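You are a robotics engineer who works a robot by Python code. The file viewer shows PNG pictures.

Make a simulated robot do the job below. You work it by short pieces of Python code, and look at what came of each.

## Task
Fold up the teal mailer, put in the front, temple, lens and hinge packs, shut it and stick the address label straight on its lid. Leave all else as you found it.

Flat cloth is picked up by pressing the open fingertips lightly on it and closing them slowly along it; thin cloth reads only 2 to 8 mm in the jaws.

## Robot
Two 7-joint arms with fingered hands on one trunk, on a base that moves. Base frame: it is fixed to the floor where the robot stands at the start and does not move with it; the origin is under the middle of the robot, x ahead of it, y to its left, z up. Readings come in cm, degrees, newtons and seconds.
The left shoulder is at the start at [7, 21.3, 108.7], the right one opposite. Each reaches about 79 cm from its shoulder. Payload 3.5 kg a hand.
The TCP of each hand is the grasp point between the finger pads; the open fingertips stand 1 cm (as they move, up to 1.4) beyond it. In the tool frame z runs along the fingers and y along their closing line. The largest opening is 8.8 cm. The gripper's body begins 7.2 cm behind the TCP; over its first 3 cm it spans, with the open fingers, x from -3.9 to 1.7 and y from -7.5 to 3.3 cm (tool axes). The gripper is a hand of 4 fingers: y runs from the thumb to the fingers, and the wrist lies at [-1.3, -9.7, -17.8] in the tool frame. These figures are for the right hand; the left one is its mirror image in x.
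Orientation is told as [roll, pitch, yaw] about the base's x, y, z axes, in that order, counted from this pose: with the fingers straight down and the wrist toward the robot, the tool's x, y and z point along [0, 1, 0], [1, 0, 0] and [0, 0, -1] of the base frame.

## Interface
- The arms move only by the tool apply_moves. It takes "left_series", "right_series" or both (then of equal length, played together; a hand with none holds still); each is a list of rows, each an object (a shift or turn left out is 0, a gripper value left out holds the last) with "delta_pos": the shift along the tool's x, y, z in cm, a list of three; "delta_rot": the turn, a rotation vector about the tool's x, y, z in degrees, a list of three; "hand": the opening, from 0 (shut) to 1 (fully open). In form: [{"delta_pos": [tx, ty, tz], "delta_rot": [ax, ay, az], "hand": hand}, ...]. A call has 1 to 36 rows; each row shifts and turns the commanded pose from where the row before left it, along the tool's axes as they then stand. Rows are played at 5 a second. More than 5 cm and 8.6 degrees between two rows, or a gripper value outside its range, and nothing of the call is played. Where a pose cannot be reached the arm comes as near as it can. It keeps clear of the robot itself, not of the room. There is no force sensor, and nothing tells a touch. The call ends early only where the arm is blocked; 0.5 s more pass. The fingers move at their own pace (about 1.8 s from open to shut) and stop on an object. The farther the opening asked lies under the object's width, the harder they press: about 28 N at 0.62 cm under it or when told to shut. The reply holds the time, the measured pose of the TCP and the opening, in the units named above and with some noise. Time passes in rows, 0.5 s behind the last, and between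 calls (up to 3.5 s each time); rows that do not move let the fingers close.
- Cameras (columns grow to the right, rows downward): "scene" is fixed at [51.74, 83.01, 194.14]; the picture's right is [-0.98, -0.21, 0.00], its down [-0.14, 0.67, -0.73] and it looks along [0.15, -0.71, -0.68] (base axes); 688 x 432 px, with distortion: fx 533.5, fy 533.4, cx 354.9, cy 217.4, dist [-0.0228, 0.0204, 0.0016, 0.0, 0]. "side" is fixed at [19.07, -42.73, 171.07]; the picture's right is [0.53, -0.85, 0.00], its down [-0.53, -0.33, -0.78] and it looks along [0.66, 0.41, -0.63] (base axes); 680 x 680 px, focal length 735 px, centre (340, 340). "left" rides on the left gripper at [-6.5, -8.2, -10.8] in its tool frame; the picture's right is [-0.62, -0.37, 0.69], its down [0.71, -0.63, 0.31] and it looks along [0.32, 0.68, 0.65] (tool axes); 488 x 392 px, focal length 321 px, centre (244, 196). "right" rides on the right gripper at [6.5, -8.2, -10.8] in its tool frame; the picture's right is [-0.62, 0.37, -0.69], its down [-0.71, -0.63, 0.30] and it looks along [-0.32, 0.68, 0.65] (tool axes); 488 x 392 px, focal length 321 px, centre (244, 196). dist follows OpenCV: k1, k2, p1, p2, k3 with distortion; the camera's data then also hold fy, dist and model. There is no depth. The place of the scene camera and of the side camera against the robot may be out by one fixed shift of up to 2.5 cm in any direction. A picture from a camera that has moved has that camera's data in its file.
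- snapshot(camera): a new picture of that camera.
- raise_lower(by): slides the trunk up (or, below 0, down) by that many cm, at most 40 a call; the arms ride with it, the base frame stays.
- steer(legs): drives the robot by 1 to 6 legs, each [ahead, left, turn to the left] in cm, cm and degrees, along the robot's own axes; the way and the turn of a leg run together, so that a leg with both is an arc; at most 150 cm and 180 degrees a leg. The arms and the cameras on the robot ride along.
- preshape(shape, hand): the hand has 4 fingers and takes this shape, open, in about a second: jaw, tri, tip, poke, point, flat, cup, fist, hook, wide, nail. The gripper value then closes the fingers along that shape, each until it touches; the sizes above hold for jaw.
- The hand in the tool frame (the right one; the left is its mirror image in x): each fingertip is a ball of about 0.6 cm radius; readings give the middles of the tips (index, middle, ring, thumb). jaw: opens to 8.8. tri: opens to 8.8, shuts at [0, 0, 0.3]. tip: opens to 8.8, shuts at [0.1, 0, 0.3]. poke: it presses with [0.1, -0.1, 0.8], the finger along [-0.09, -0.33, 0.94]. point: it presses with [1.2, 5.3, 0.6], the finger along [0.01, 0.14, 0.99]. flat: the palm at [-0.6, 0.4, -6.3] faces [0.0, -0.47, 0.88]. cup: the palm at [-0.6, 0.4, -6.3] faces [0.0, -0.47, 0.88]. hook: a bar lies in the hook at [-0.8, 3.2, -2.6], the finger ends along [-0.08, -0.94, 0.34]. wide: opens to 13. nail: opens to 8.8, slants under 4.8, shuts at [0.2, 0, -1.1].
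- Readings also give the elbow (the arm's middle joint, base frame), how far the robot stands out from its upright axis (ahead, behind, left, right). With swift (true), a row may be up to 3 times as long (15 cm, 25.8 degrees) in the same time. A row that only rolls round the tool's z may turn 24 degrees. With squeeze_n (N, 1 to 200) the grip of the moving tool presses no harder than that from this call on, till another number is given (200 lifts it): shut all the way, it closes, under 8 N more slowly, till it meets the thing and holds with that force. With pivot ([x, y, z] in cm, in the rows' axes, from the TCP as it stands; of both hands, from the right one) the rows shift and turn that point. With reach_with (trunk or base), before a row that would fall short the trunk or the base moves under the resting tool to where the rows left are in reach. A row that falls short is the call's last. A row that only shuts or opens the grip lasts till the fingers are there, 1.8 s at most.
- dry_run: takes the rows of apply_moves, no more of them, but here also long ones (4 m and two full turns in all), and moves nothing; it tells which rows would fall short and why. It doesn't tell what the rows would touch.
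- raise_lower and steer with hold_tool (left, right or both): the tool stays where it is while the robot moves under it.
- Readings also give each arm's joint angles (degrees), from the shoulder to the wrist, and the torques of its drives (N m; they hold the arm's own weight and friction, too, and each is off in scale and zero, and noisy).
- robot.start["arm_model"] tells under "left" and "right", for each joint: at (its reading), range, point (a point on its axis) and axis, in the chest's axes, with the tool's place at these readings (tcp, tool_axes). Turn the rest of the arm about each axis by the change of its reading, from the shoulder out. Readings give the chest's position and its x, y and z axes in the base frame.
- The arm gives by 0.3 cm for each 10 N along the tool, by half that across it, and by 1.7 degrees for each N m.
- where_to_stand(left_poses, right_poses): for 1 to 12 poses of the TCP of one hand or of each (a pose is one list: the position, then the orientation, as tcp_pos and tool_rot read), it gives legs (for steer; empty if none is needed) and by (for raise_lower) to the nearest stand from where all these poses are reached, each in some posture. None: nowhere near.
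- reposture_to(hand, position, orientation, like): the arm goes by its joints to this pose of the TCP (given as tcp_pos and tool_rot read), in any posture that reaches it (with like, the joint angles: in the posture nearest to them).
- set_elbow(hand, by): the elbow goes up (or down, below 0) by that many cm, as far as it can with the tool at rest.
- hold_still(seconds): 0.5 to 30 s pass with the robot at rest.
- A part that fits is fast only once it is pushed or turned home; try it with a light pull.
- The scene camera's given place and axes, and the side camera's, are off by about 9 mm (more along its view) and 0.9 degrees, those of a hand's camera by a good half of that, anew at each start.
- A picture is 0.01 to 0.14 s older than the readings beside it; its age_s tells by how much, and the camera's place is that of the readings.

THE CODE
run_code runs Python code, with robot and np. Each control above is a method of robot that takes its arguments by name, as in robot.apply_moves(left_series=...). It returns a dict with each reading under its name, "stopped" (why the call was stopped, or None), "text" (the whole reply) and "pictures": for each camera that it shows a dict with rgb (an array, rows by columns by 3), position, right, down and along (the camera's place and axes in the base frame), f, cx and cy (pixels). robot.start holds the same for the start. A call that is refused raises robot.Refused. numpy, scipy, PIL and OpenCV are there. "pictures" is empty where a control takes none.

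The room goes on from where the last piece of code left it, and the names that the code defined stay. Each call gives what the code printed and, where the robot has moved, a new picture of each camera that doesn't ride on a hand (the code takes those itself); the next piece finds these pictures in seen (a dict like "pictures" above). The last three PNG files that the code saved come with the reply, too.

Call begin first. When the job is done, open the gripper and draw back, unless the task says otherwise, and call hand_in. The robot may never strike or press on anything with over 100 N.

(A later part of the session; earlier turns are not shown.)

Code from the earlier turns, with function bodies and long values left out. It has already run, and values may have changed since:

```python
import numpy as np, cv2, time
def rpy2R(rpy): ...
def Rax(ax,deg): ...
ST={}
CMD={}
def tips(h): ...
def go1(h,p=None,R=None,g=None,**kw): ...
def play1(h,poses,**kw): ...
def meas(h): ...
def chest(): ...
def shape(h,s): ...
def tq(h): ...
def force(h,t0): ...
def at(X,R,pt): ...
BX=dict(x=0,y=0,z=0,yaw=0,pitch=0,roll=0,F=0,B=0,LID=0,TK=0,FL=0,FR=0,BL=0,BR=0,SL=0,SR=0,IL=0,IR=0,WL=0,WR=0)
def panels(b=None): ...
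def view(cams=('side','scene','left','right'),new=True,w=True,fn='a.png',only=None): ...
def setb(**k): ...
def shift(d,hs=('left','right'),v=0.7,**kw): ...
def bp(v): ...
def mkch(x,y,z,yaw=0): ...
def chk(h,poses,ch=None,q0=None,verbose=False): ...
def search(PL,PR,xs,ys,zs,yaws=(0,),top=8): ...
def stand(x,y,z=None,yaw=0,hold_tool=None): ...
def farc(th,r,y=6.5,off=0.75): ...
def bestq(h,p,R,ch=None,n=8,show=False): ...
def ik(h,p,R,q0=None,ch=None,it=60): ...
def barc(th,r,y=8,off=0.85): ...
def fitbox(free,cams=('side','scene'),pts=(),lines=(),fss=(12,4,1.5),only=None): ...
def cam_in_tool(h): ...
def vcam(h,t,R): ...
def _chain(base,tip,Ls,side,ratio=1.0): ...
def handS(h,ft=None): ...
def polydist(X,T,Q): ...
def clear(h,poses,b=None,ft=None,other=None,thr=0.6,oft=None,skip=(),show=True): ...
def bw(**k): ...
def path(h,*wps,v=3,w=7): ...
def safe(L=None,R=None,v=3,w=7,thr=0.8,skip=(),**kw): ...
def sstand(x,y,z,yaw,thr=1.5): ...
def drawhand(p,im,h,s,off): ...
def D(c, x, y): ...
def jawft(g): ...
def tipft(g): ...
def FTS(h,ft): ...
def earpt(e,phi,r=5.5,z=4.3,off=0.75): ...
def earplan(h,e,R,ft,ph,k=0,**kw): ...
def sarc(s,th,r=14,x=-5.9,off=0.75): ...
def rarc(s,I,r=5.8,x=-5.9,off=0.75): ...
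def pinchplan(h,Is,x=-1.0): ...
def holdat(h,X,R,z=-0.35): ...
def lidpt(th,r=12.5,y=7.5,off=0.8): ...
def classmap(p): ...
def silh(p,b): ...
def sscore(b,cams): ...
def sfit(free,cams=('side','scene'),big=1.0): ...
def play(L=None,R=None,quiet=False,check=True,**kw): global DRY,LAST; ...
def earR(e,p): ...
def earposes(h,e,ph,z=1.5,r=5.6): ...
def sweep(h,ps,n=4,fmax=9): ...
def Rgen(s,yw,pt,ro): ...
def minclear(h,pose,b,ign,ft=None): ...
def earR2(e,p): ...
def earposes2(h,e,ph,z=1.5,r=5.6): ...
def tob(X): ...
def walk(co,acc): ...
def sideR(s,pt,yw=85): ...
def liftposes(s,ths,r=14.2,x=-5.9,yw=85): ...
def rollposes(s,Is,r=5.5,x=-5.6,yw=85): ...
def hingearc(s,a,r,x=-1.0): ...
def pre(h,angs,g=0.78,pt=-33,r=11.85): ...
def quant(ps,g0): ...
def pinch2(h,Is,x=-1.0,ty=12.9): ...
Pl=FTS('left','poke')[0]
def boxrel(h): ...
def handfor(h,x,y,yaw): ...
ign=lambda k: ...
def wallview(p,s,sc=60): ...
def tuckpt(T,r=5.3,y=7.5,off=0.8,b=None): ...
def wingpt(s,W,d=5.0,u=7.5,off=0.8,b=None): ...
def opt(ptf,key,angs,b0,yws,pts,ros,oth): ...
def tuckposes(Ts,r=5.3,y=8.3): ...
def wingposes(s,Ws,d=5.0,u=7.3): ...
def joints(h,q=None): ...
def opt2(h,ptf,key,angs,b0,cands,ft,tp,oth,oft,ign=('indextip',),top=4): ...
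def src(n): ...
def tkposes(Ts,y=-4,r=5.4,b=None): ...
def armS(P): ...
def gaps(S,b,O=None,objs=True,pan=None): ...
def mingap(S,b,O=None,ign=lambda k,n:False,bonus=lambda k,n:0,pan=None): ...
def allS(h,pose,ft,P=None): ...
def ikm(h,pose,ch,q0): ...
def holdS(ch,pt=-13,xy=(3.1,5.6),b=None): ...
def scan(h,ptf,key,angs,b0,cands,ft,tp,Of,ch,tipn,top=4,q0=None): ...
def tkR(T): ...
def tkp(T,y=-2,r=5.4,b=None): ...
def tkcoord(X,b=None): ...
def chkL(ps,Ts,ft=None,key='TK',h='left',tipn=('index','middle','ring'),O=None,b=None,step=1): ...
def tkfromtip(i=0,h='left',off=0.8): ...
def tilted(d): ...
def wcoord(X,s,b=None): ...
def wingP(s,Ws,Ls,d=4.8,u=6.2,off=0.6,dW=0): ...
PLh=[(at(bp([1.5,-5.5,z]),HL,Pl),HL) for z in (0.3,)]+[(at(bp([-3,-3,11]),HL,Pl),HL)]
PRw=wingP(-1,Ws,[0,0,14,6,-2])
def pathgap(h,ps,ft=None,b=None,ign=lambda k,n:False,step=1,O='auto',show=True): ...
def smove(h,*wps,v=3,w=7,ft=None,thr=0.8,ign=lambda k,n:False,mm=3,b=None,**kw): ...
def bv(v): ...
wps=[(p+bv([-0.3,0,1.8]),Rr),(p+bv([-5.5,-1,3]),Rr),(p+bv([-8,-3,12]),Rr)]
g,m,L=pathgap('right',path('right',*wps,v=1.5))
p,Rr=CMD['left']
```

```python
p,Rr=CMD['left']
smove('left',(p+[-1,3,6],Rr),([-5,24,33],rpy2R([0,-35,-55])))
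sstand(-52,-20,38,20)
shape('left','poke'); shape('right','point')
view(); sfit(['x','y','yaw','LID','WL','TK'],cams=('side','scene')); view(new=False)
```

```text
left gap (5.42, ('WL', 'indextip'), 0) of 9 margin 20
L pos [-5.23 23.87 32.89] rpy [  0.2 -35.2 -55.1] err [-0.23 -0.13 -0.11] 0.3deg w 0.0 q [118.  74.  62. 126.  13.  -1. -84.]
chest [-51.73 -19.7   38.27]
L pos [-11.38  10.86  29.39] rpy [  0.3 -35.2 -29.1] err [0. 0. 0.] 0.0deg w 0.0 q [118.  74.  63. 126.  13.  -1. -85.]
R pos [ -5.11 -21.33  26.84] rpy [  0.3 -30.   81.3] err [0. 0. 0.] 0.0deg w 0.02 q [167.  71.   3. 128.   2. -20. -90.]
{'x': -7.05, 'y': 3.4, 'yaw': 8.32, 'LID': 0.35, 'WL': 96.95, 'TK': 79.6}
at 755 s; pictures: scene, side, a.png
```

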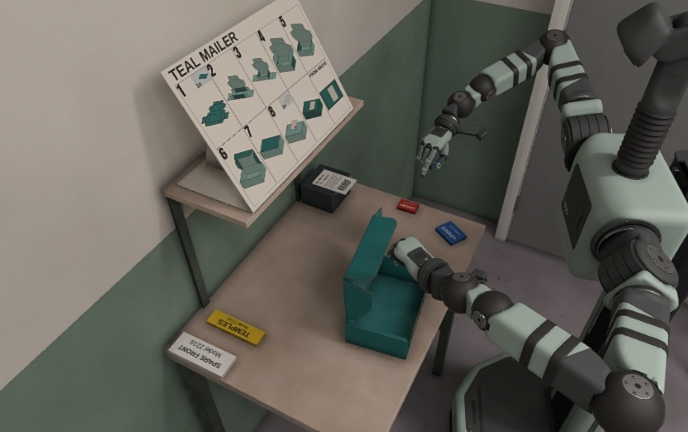

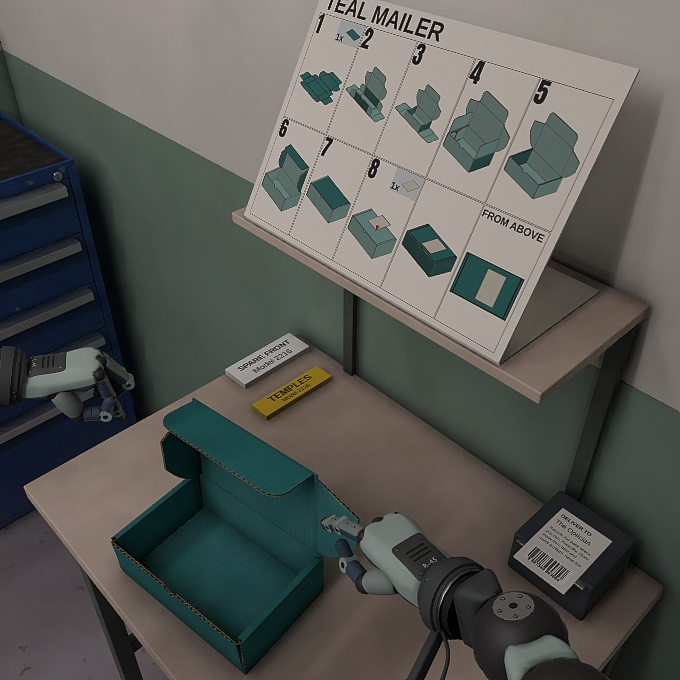

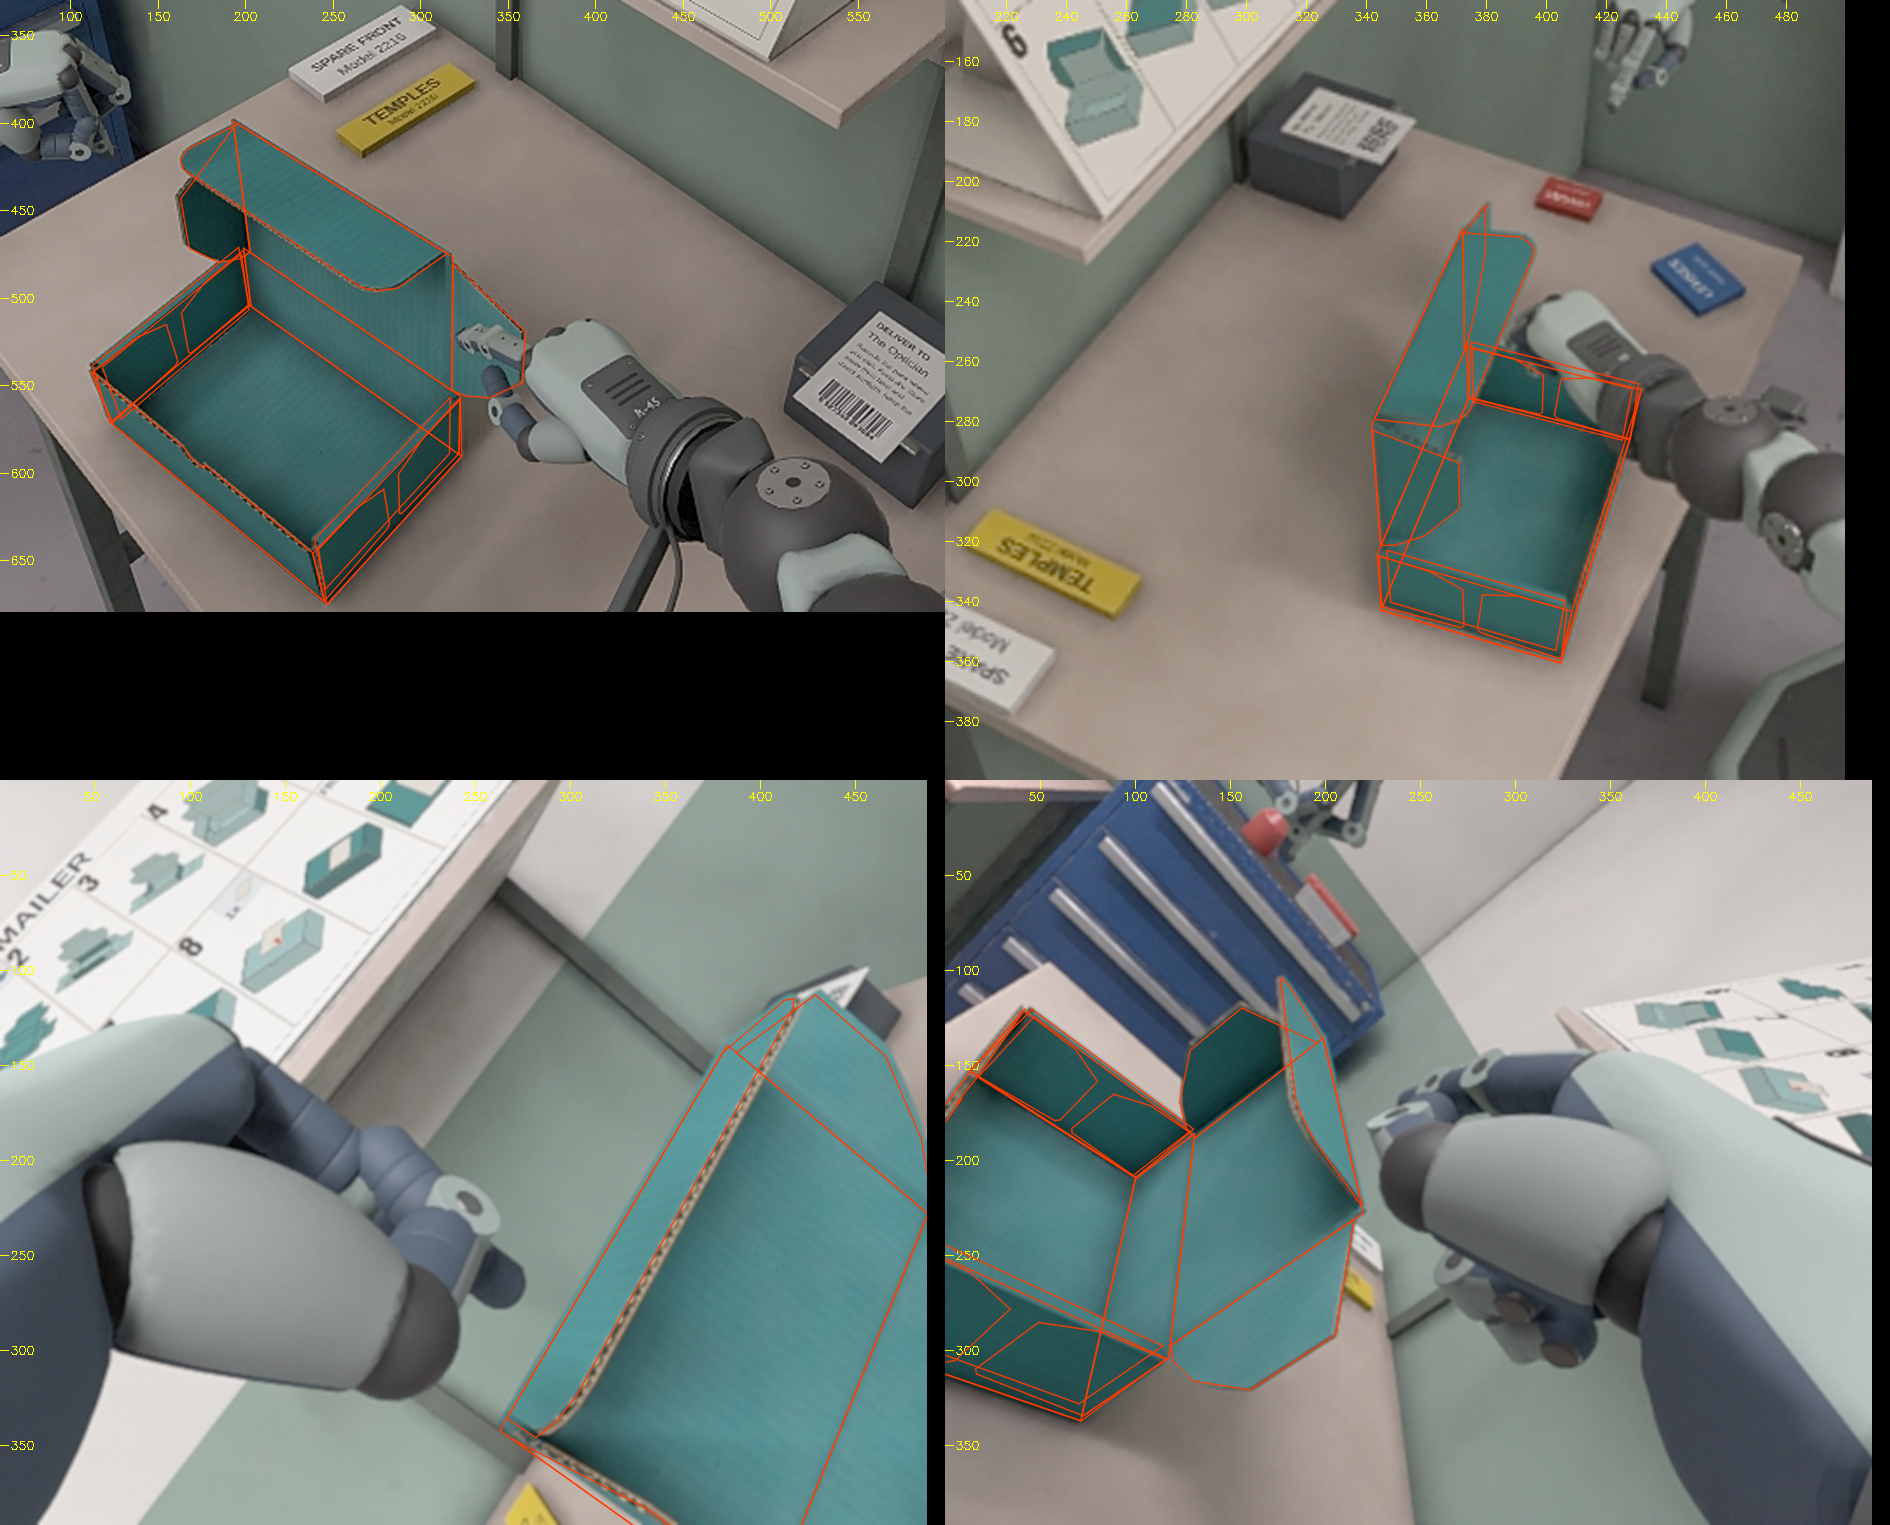

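```python
HL=Rgen(1,50,-14,0)
e=wingP(-1,[-24],[0.5])[0]
smove('right',(e[0]+bv([0,-5,10]),e[1]),(e[0]+bv([0.5,-4,0]),e[1]))
smove('left',(at(bp([-4,0,24]),HL,Pl),HL),(at(bp([-2,-3.5,10]),HL,Pl),HL),(at(bp([1.5,-5.5,2.2]),HL,Pl),HL),ign=lambda k,n:k in('base','table'))
t0L=tq('left')
go1('left',at(bp([1.5,-5.5,1.2]),HL,Pl),HL,v=0.6,quiet=True)
holdat('left',[1.5,-5.5],HL,z=-0.4)
smove('right',e,v=1.5)
view(); sfit(['x','y','yaw','LID'],cams=('side','scene','right')); view(new=False)
```

```text
right gap (2.77, ('WR', 'indextip'), 6) of 9 margin 27
R pos [  7.08 -16.73   9.17] rpy [ 27.3 -48.3  82.4] err [-0.04  0.22  0.01] 0.2deg w 8.04 q [ 58.  32.  90.  30. -30. -84. -74.]
left gap (0.91, ('TK', 'ring'), 6) of 12 margin 19
L pos [-4.68 -1.58  2.35] rpy [  0.  -13.9 -41.8] err [ 0.12 -0.05  0.1 ] 0.2deg w 0.0 q [ 87.  29.  56.  95.   4.   5. -93.]
hold [-3.71  0.75 16.97] [-5.63 -0.95  0.53]
right gap (1.82, ('WR', 'indextip'), 2) of 3 margin 34
R pos [  6.11 -13.     9.07] rpy [ 27.2 -48.2  82.5] err [ 0.07  0.06 -0.09] 0.2deg w 8.04 q [ 60.  31.  85.  35. -32. -77. -72.]
{'x': -7.02, 'y': 3.37, 'yaw': 8.1, 'LID': 0.35}
at 764 s; pictures: scene, side, a.png
```

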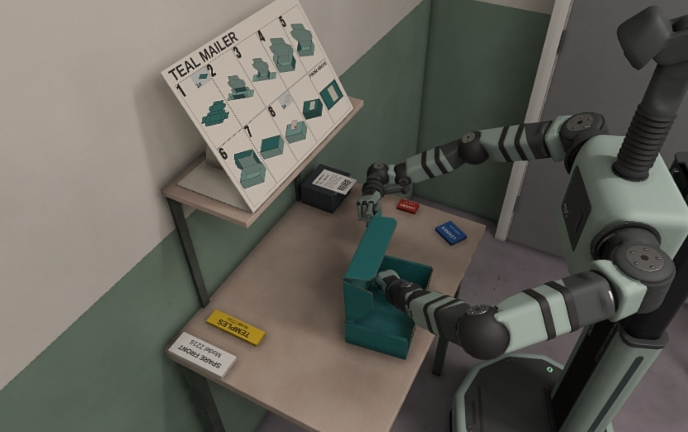

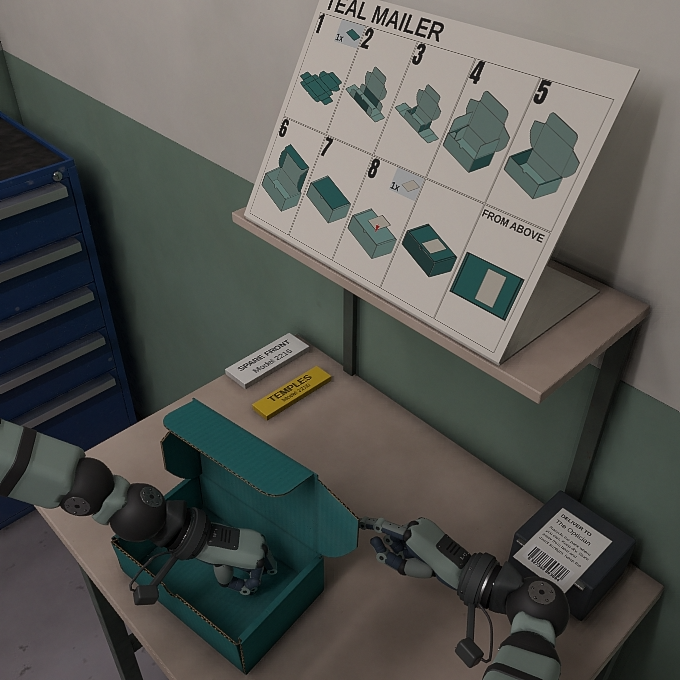

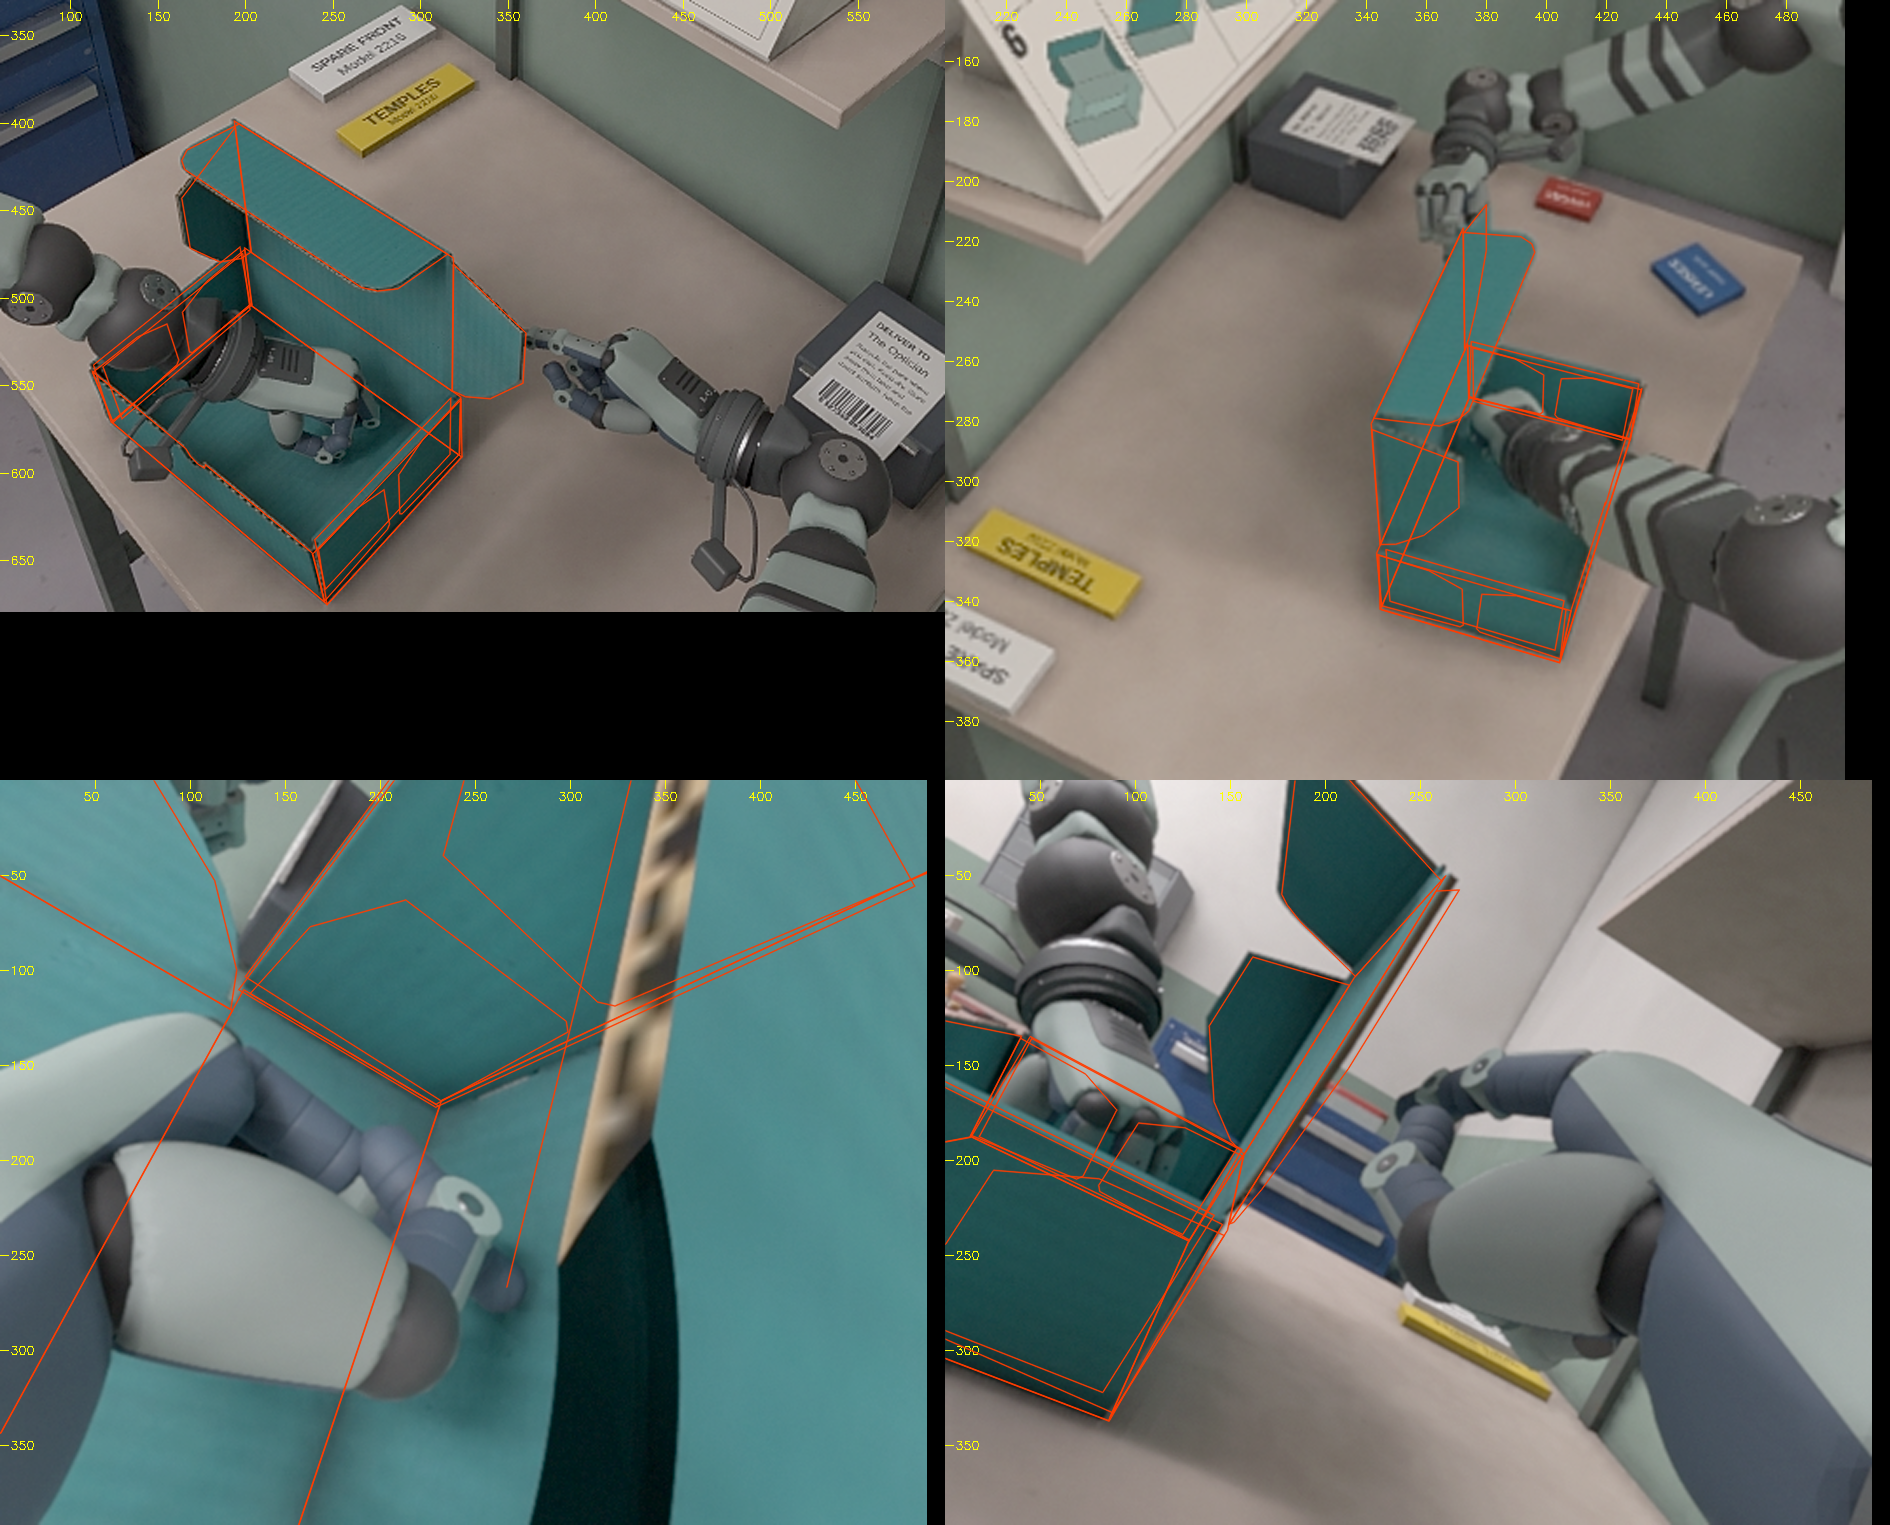

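```python
shift([0,0,-0.3],hs=('left',)); print(force('left',t0L))
Ws=np.array([-18,-12,-6,0,3,6,9,12,15,18,22,26,30,35,40,45.])
ps=wingP(-1,Ws,np.interp(Ws,[0,18,30,45],[0.4,10,12,12]),d=4.7,u=6.0,off=0.65)
sweep('right',ps,n=4)
setb(WR=40,LID=12); view(); sfit(['x','y','yaw','LID','WR'],cams=('side','right','scene')); view(new=False); print(wcoord(tips('right')[0],-1))
```

```text
L pos [-4.57 -1.44  0.69] rpy [ -0.1 -14.5 -41.7] err [0.22 0.09 1.34] 0.5deg w 0.0 q [ 85.  28.  55.  91.   1.   3. -94.]
[-4.72  1.6  21.2 ]
4 err [ 0.11 -0.13 -0.2 ] 0.2 F [ 1.02  1.62 -0.46] | 8 err [ 0.13  0.03 -0.15] 0.2 F [ 1.94  0.54 -0.13] | 12 err [ 0.23 -0.1  -0.24] 0.4 F [ 2.24 -0.15  0.74] | 16 err [ 0.17 -0.1  -0.18] 0.2 F [ 3.45 -1.01  0.29] | 
{'x': -7.14, 'y': 3.34, 'yaw': 7.95, 'LID': 16.85, 'WR': 35.6}
[5.92 4.48 0.65]
at 771 s; pictures: scene, side, a.png
```

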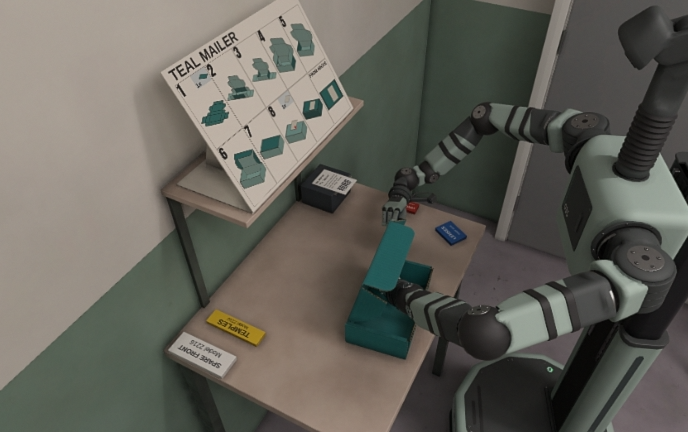

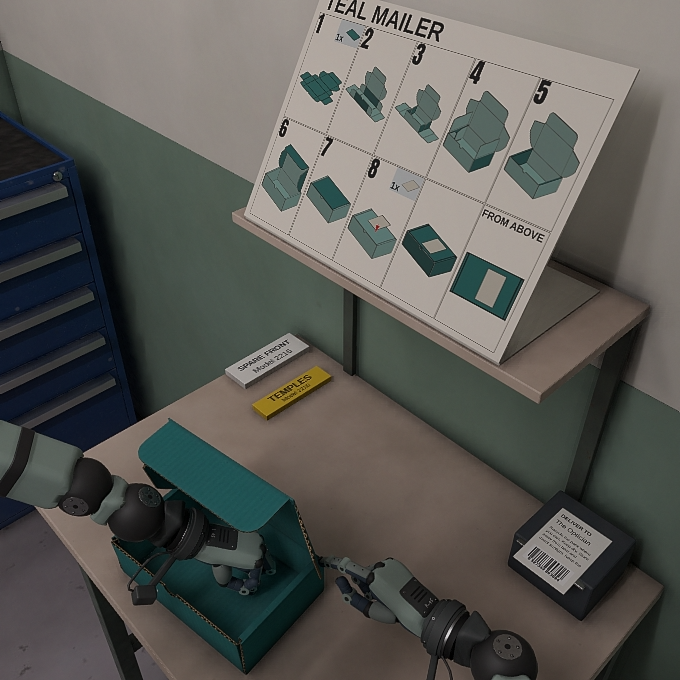

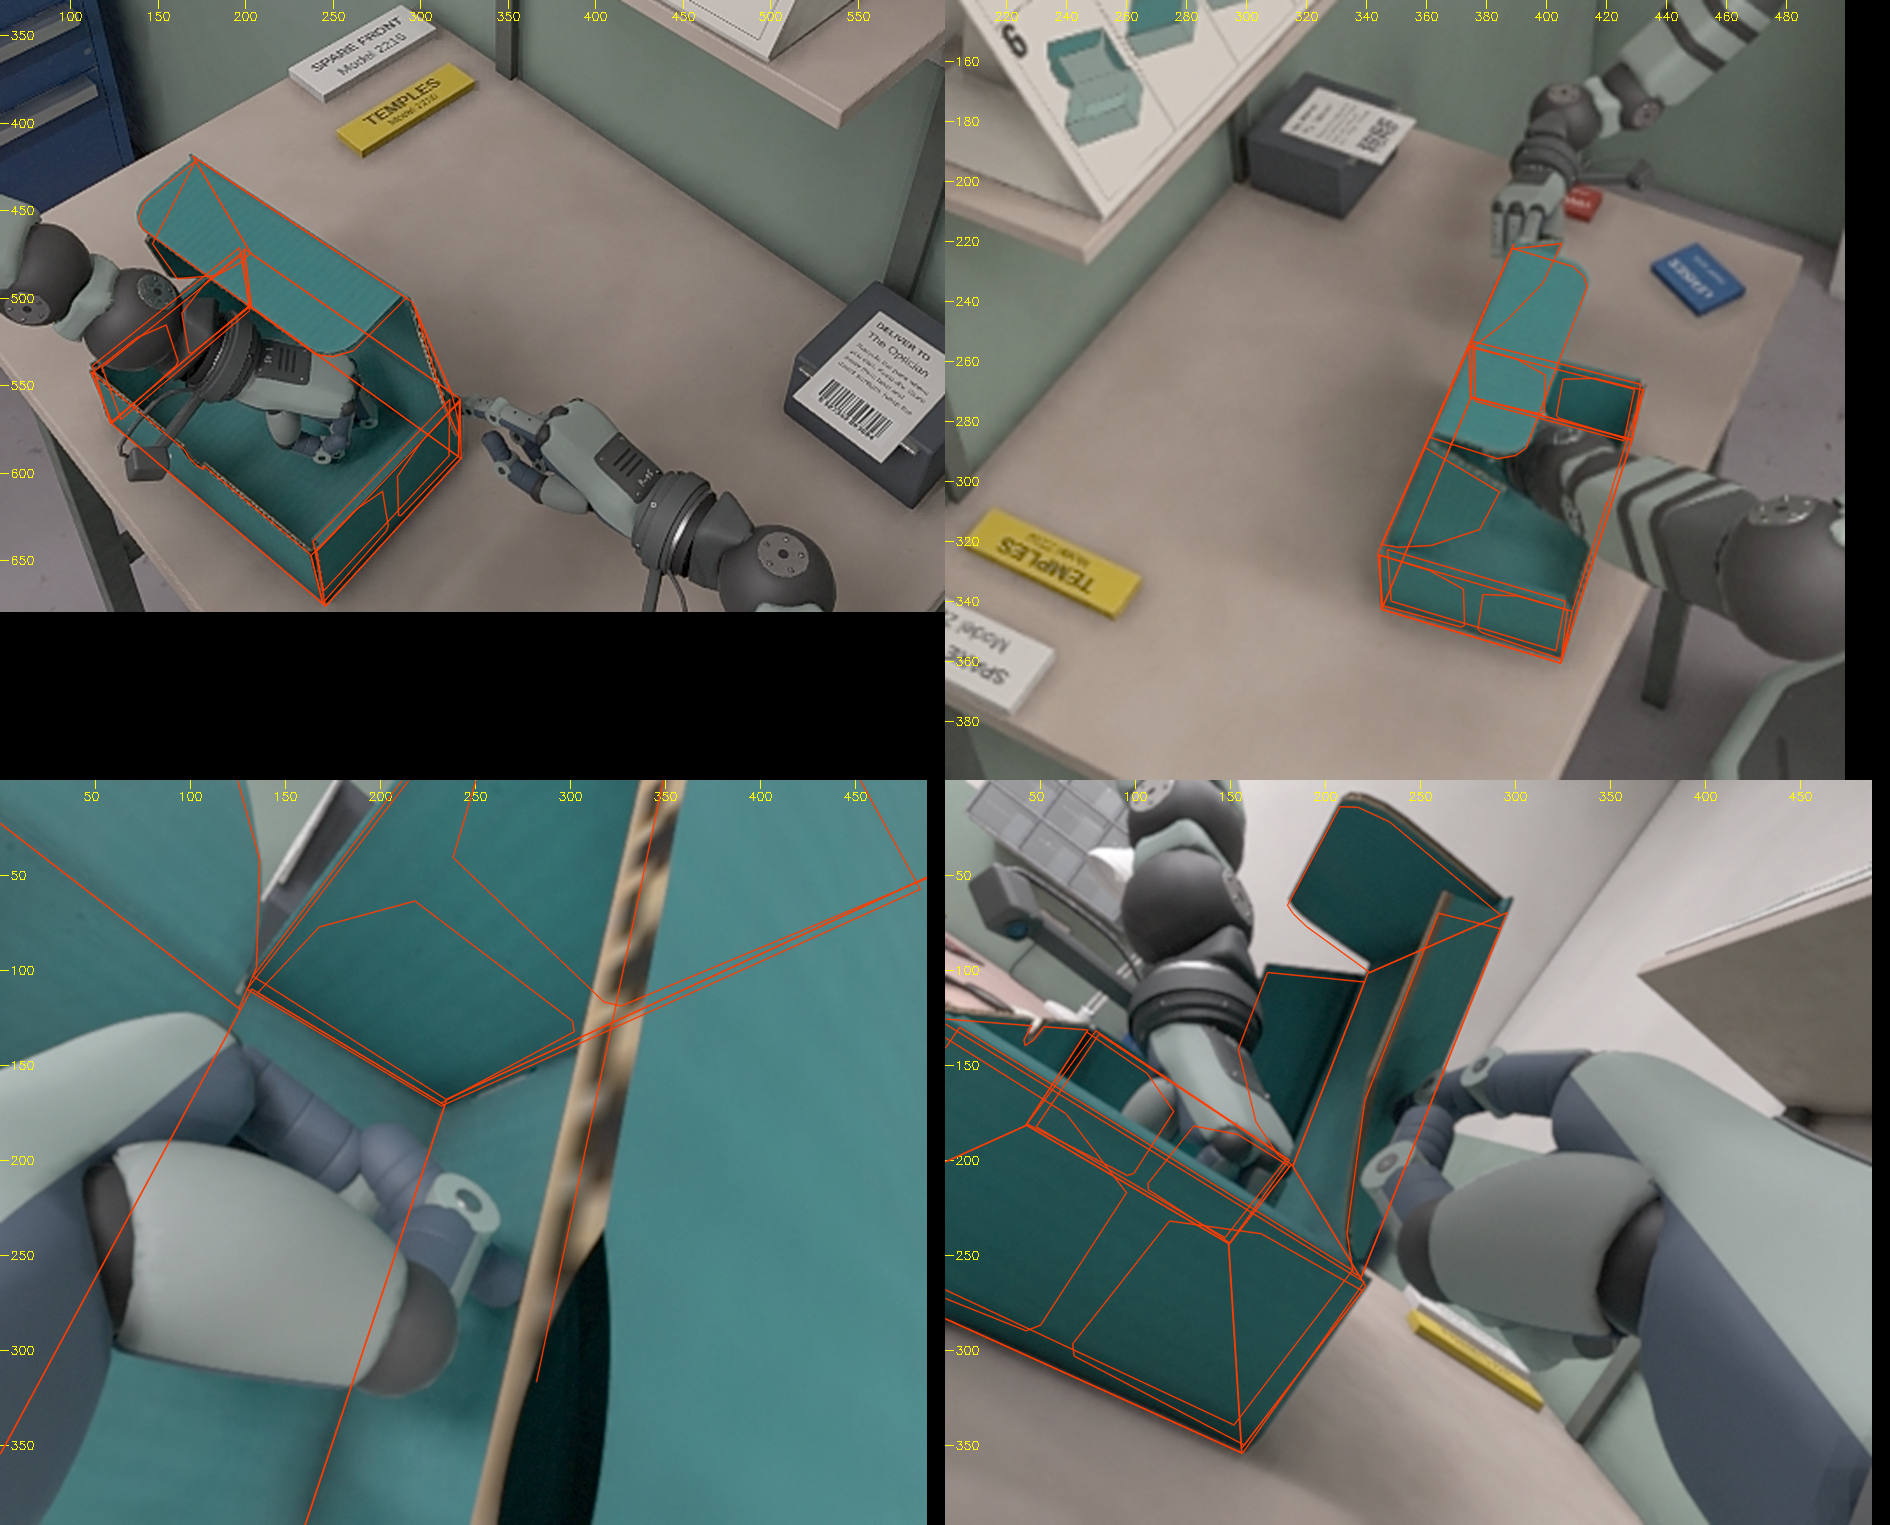

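```python
Ws=np.arange(41,92,4.5)
ps=wingP(-1,Ws,np.interp(Ws,[35,55,90],[17,14.5,7]),d=4.3,u=6.2,off=0.55,dW=5)
print(ps[0][0]-CMD['right'][0])
sweep('right',ps,n=4)
setb(WR=87,LID=7); view(); sfit(['x','y','yaw','LID','WR'],cams=('side','right','scene')); view(new=False); print(wcoord(tips('right')[0],-1))
```

```text
[-0.19  0.12  0.01]
4 err [ 0.22 -0.25 -0.02] 0.2 F [ 0.39 -1.5   0.09] | 8 err [ 0.26 -0.06 -0.09] 0.4 F [ 0.18 -2.85  1.16] | 12 err [ 0.04 -0.08 -0.04] 0.1 F [1.66 0.52 0.24] | 
{'x': -7.05, 'y': 3.37, 'yaw': 7.97, 'LID': 9.65, 'WR': 88.2}
[6.62 4.16 0.57]
at 775 s; pictures: scene, side, a.png
```

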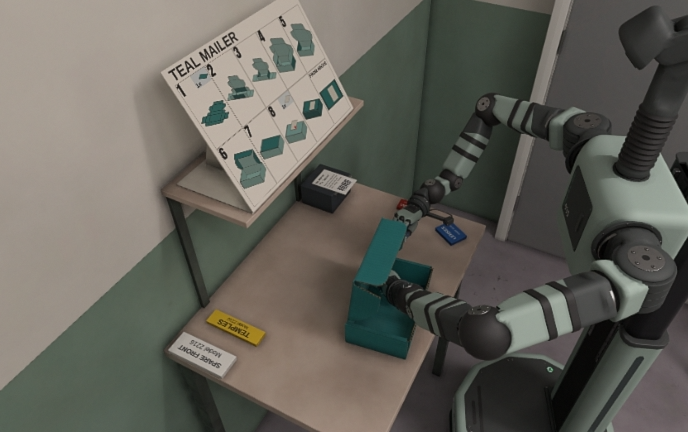

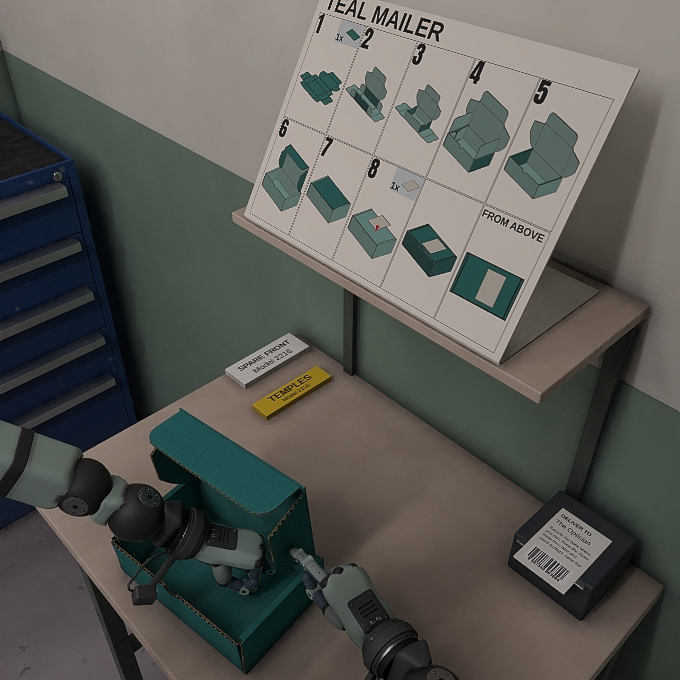

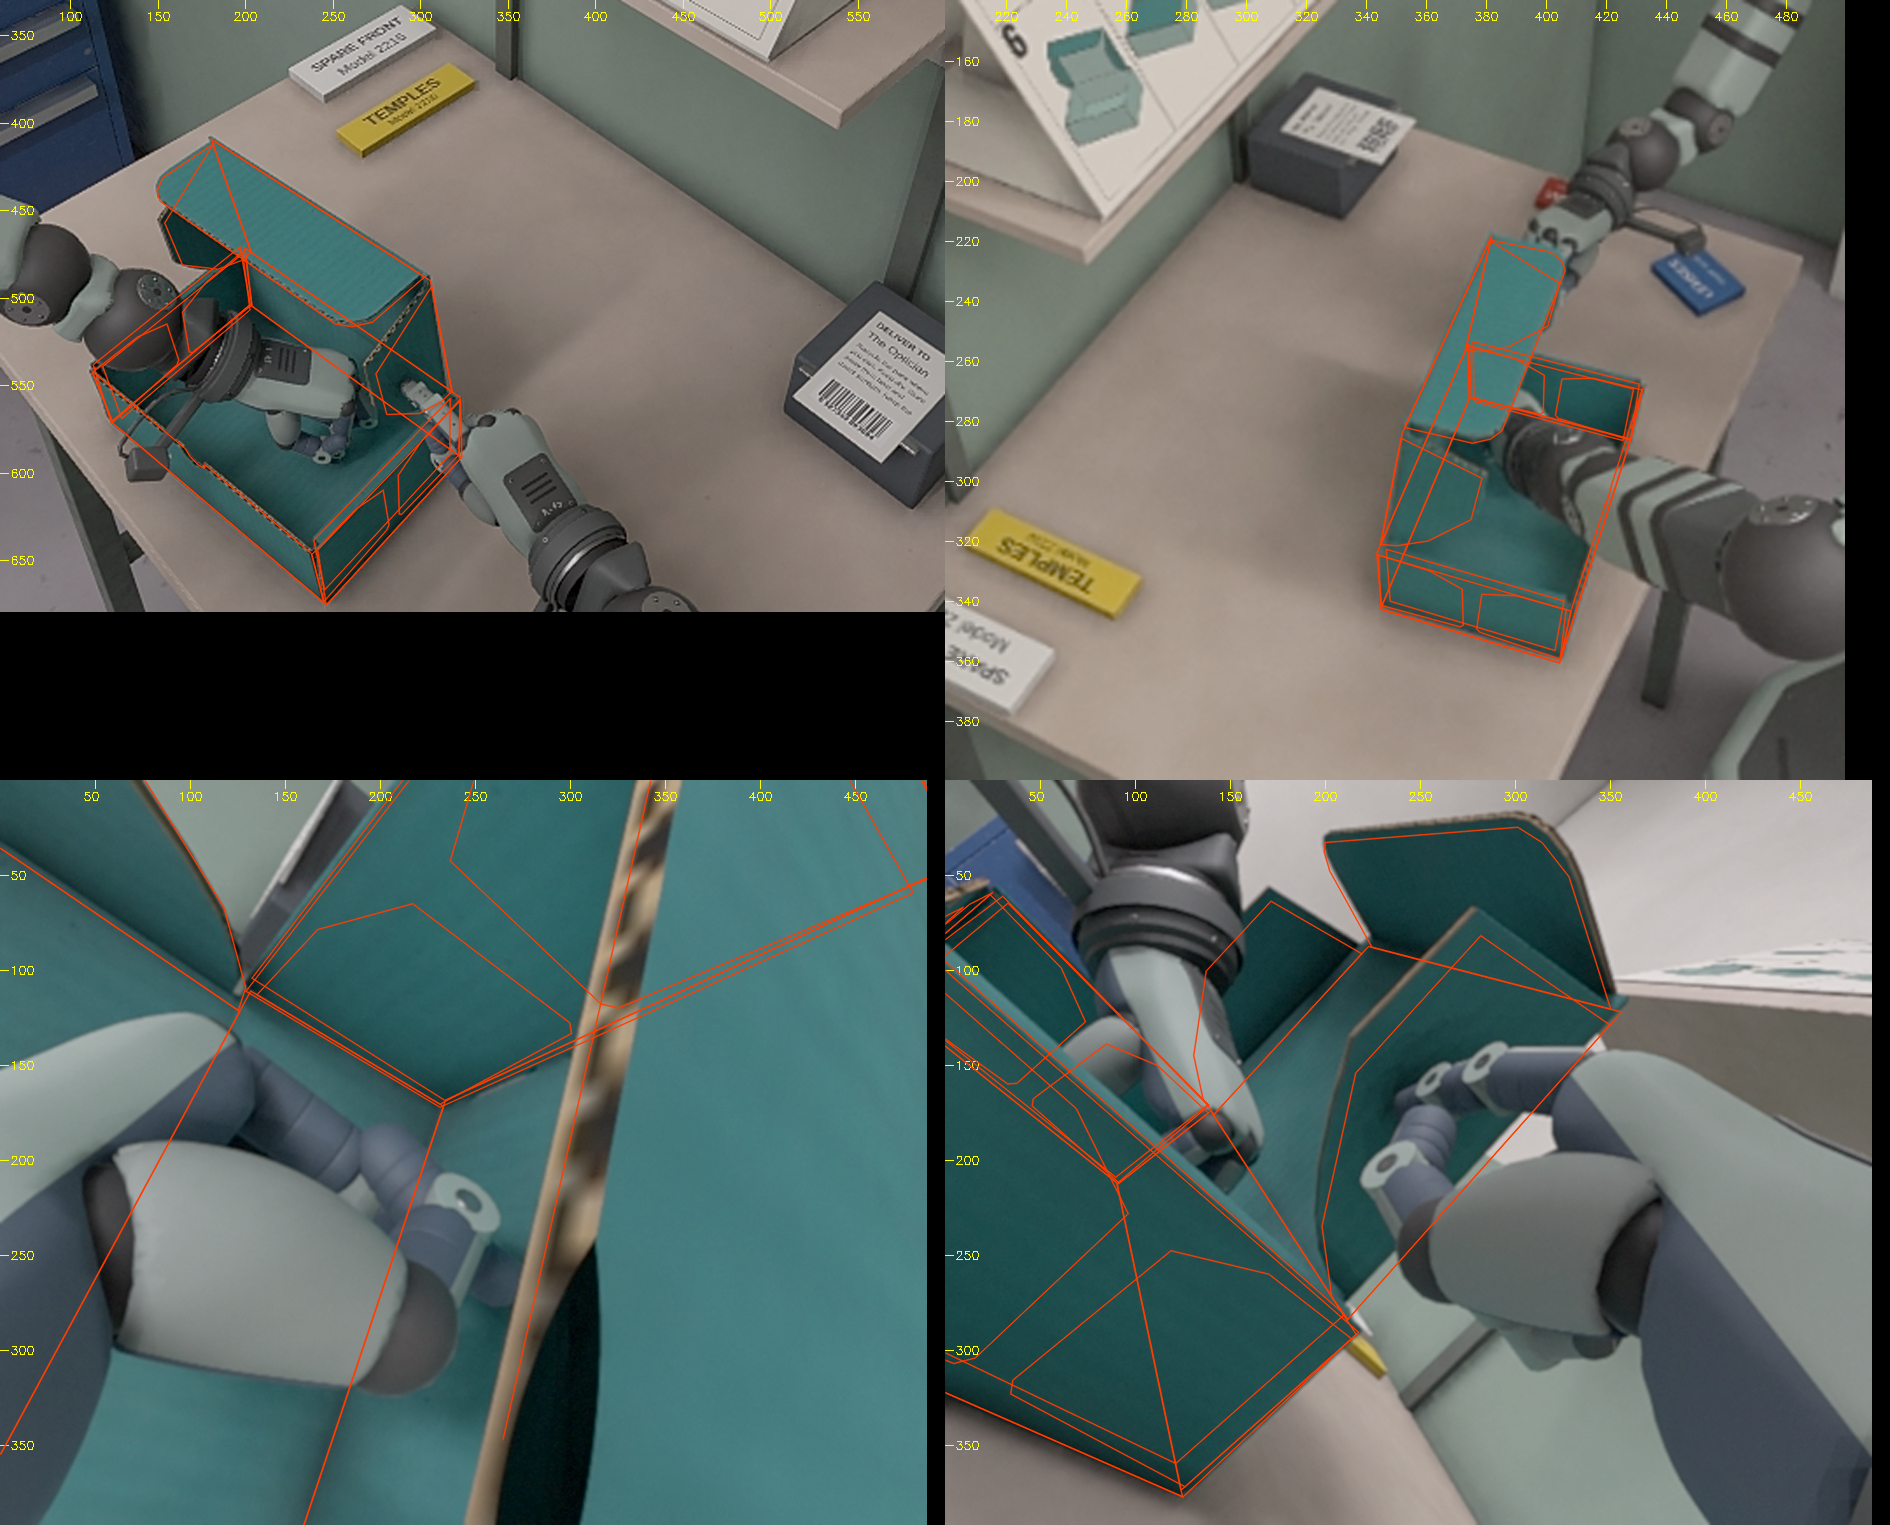

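```python
Ws=np.arange(93,131,4.5)
Ls=np.interp(Ws,[88,129],[9.5,0])
ps=wingP(-1,Ws,Ls,d=4.15,u=6.7,off=0.5,dW=3)
chkL(ps,Ws,'point',key='WR',h='right',tipn=('index',),step=4,b=dict(BX,LID=2))
O=allS('left',meas('left'),None,joints('left'))
for W,L in ((110,5),(130,0)):
    N,out=gaps(O,dict(BX,WR=W,LID=L)); print(W,round(out['WR'].min(),2),N[out['WR'].argmin()],end='; ')
sweep('right',ps,n=3)
setb(WR=128,LID=0); view(); sfit(['x','y','yaw','LID','WR'],cams=('side','right','scene')); view(new=False); print(wcoord(tips('right')[0],-1))
```

```text
93 m 46 (1.55, ('WR', 'index')) oth (5.92, ('other', 'indextip'))
111 m 41 (1.65, ('WR', 'index')) oth (5.33, ('other', 'indextip'))
129 m 40 (1.45, ('WR', 'index')) oth (5.17, ('other', 'indextip'))
110 3.47 index; 130 3.39 palm; 3 err [ 0.06 -0.07 -0.26] 0.3 F [-0.92 -2.95  0.25] | 6 err [-0.13 -0.16 -0.18] 0.4 F [-0.44 -0.62 -1.44] | 9 err [-0.   -0.22 -0.16] 0.3 F [-0.22 -2.39 -0.07] | 
{'x': -6.96, 'y': 3.19, 'yaw': 9.04, 'LID': 0.0, 'WR': 132.35}
[6.71 4.29 1.01]
at 779 s; pictures: scene, side, a.png
```

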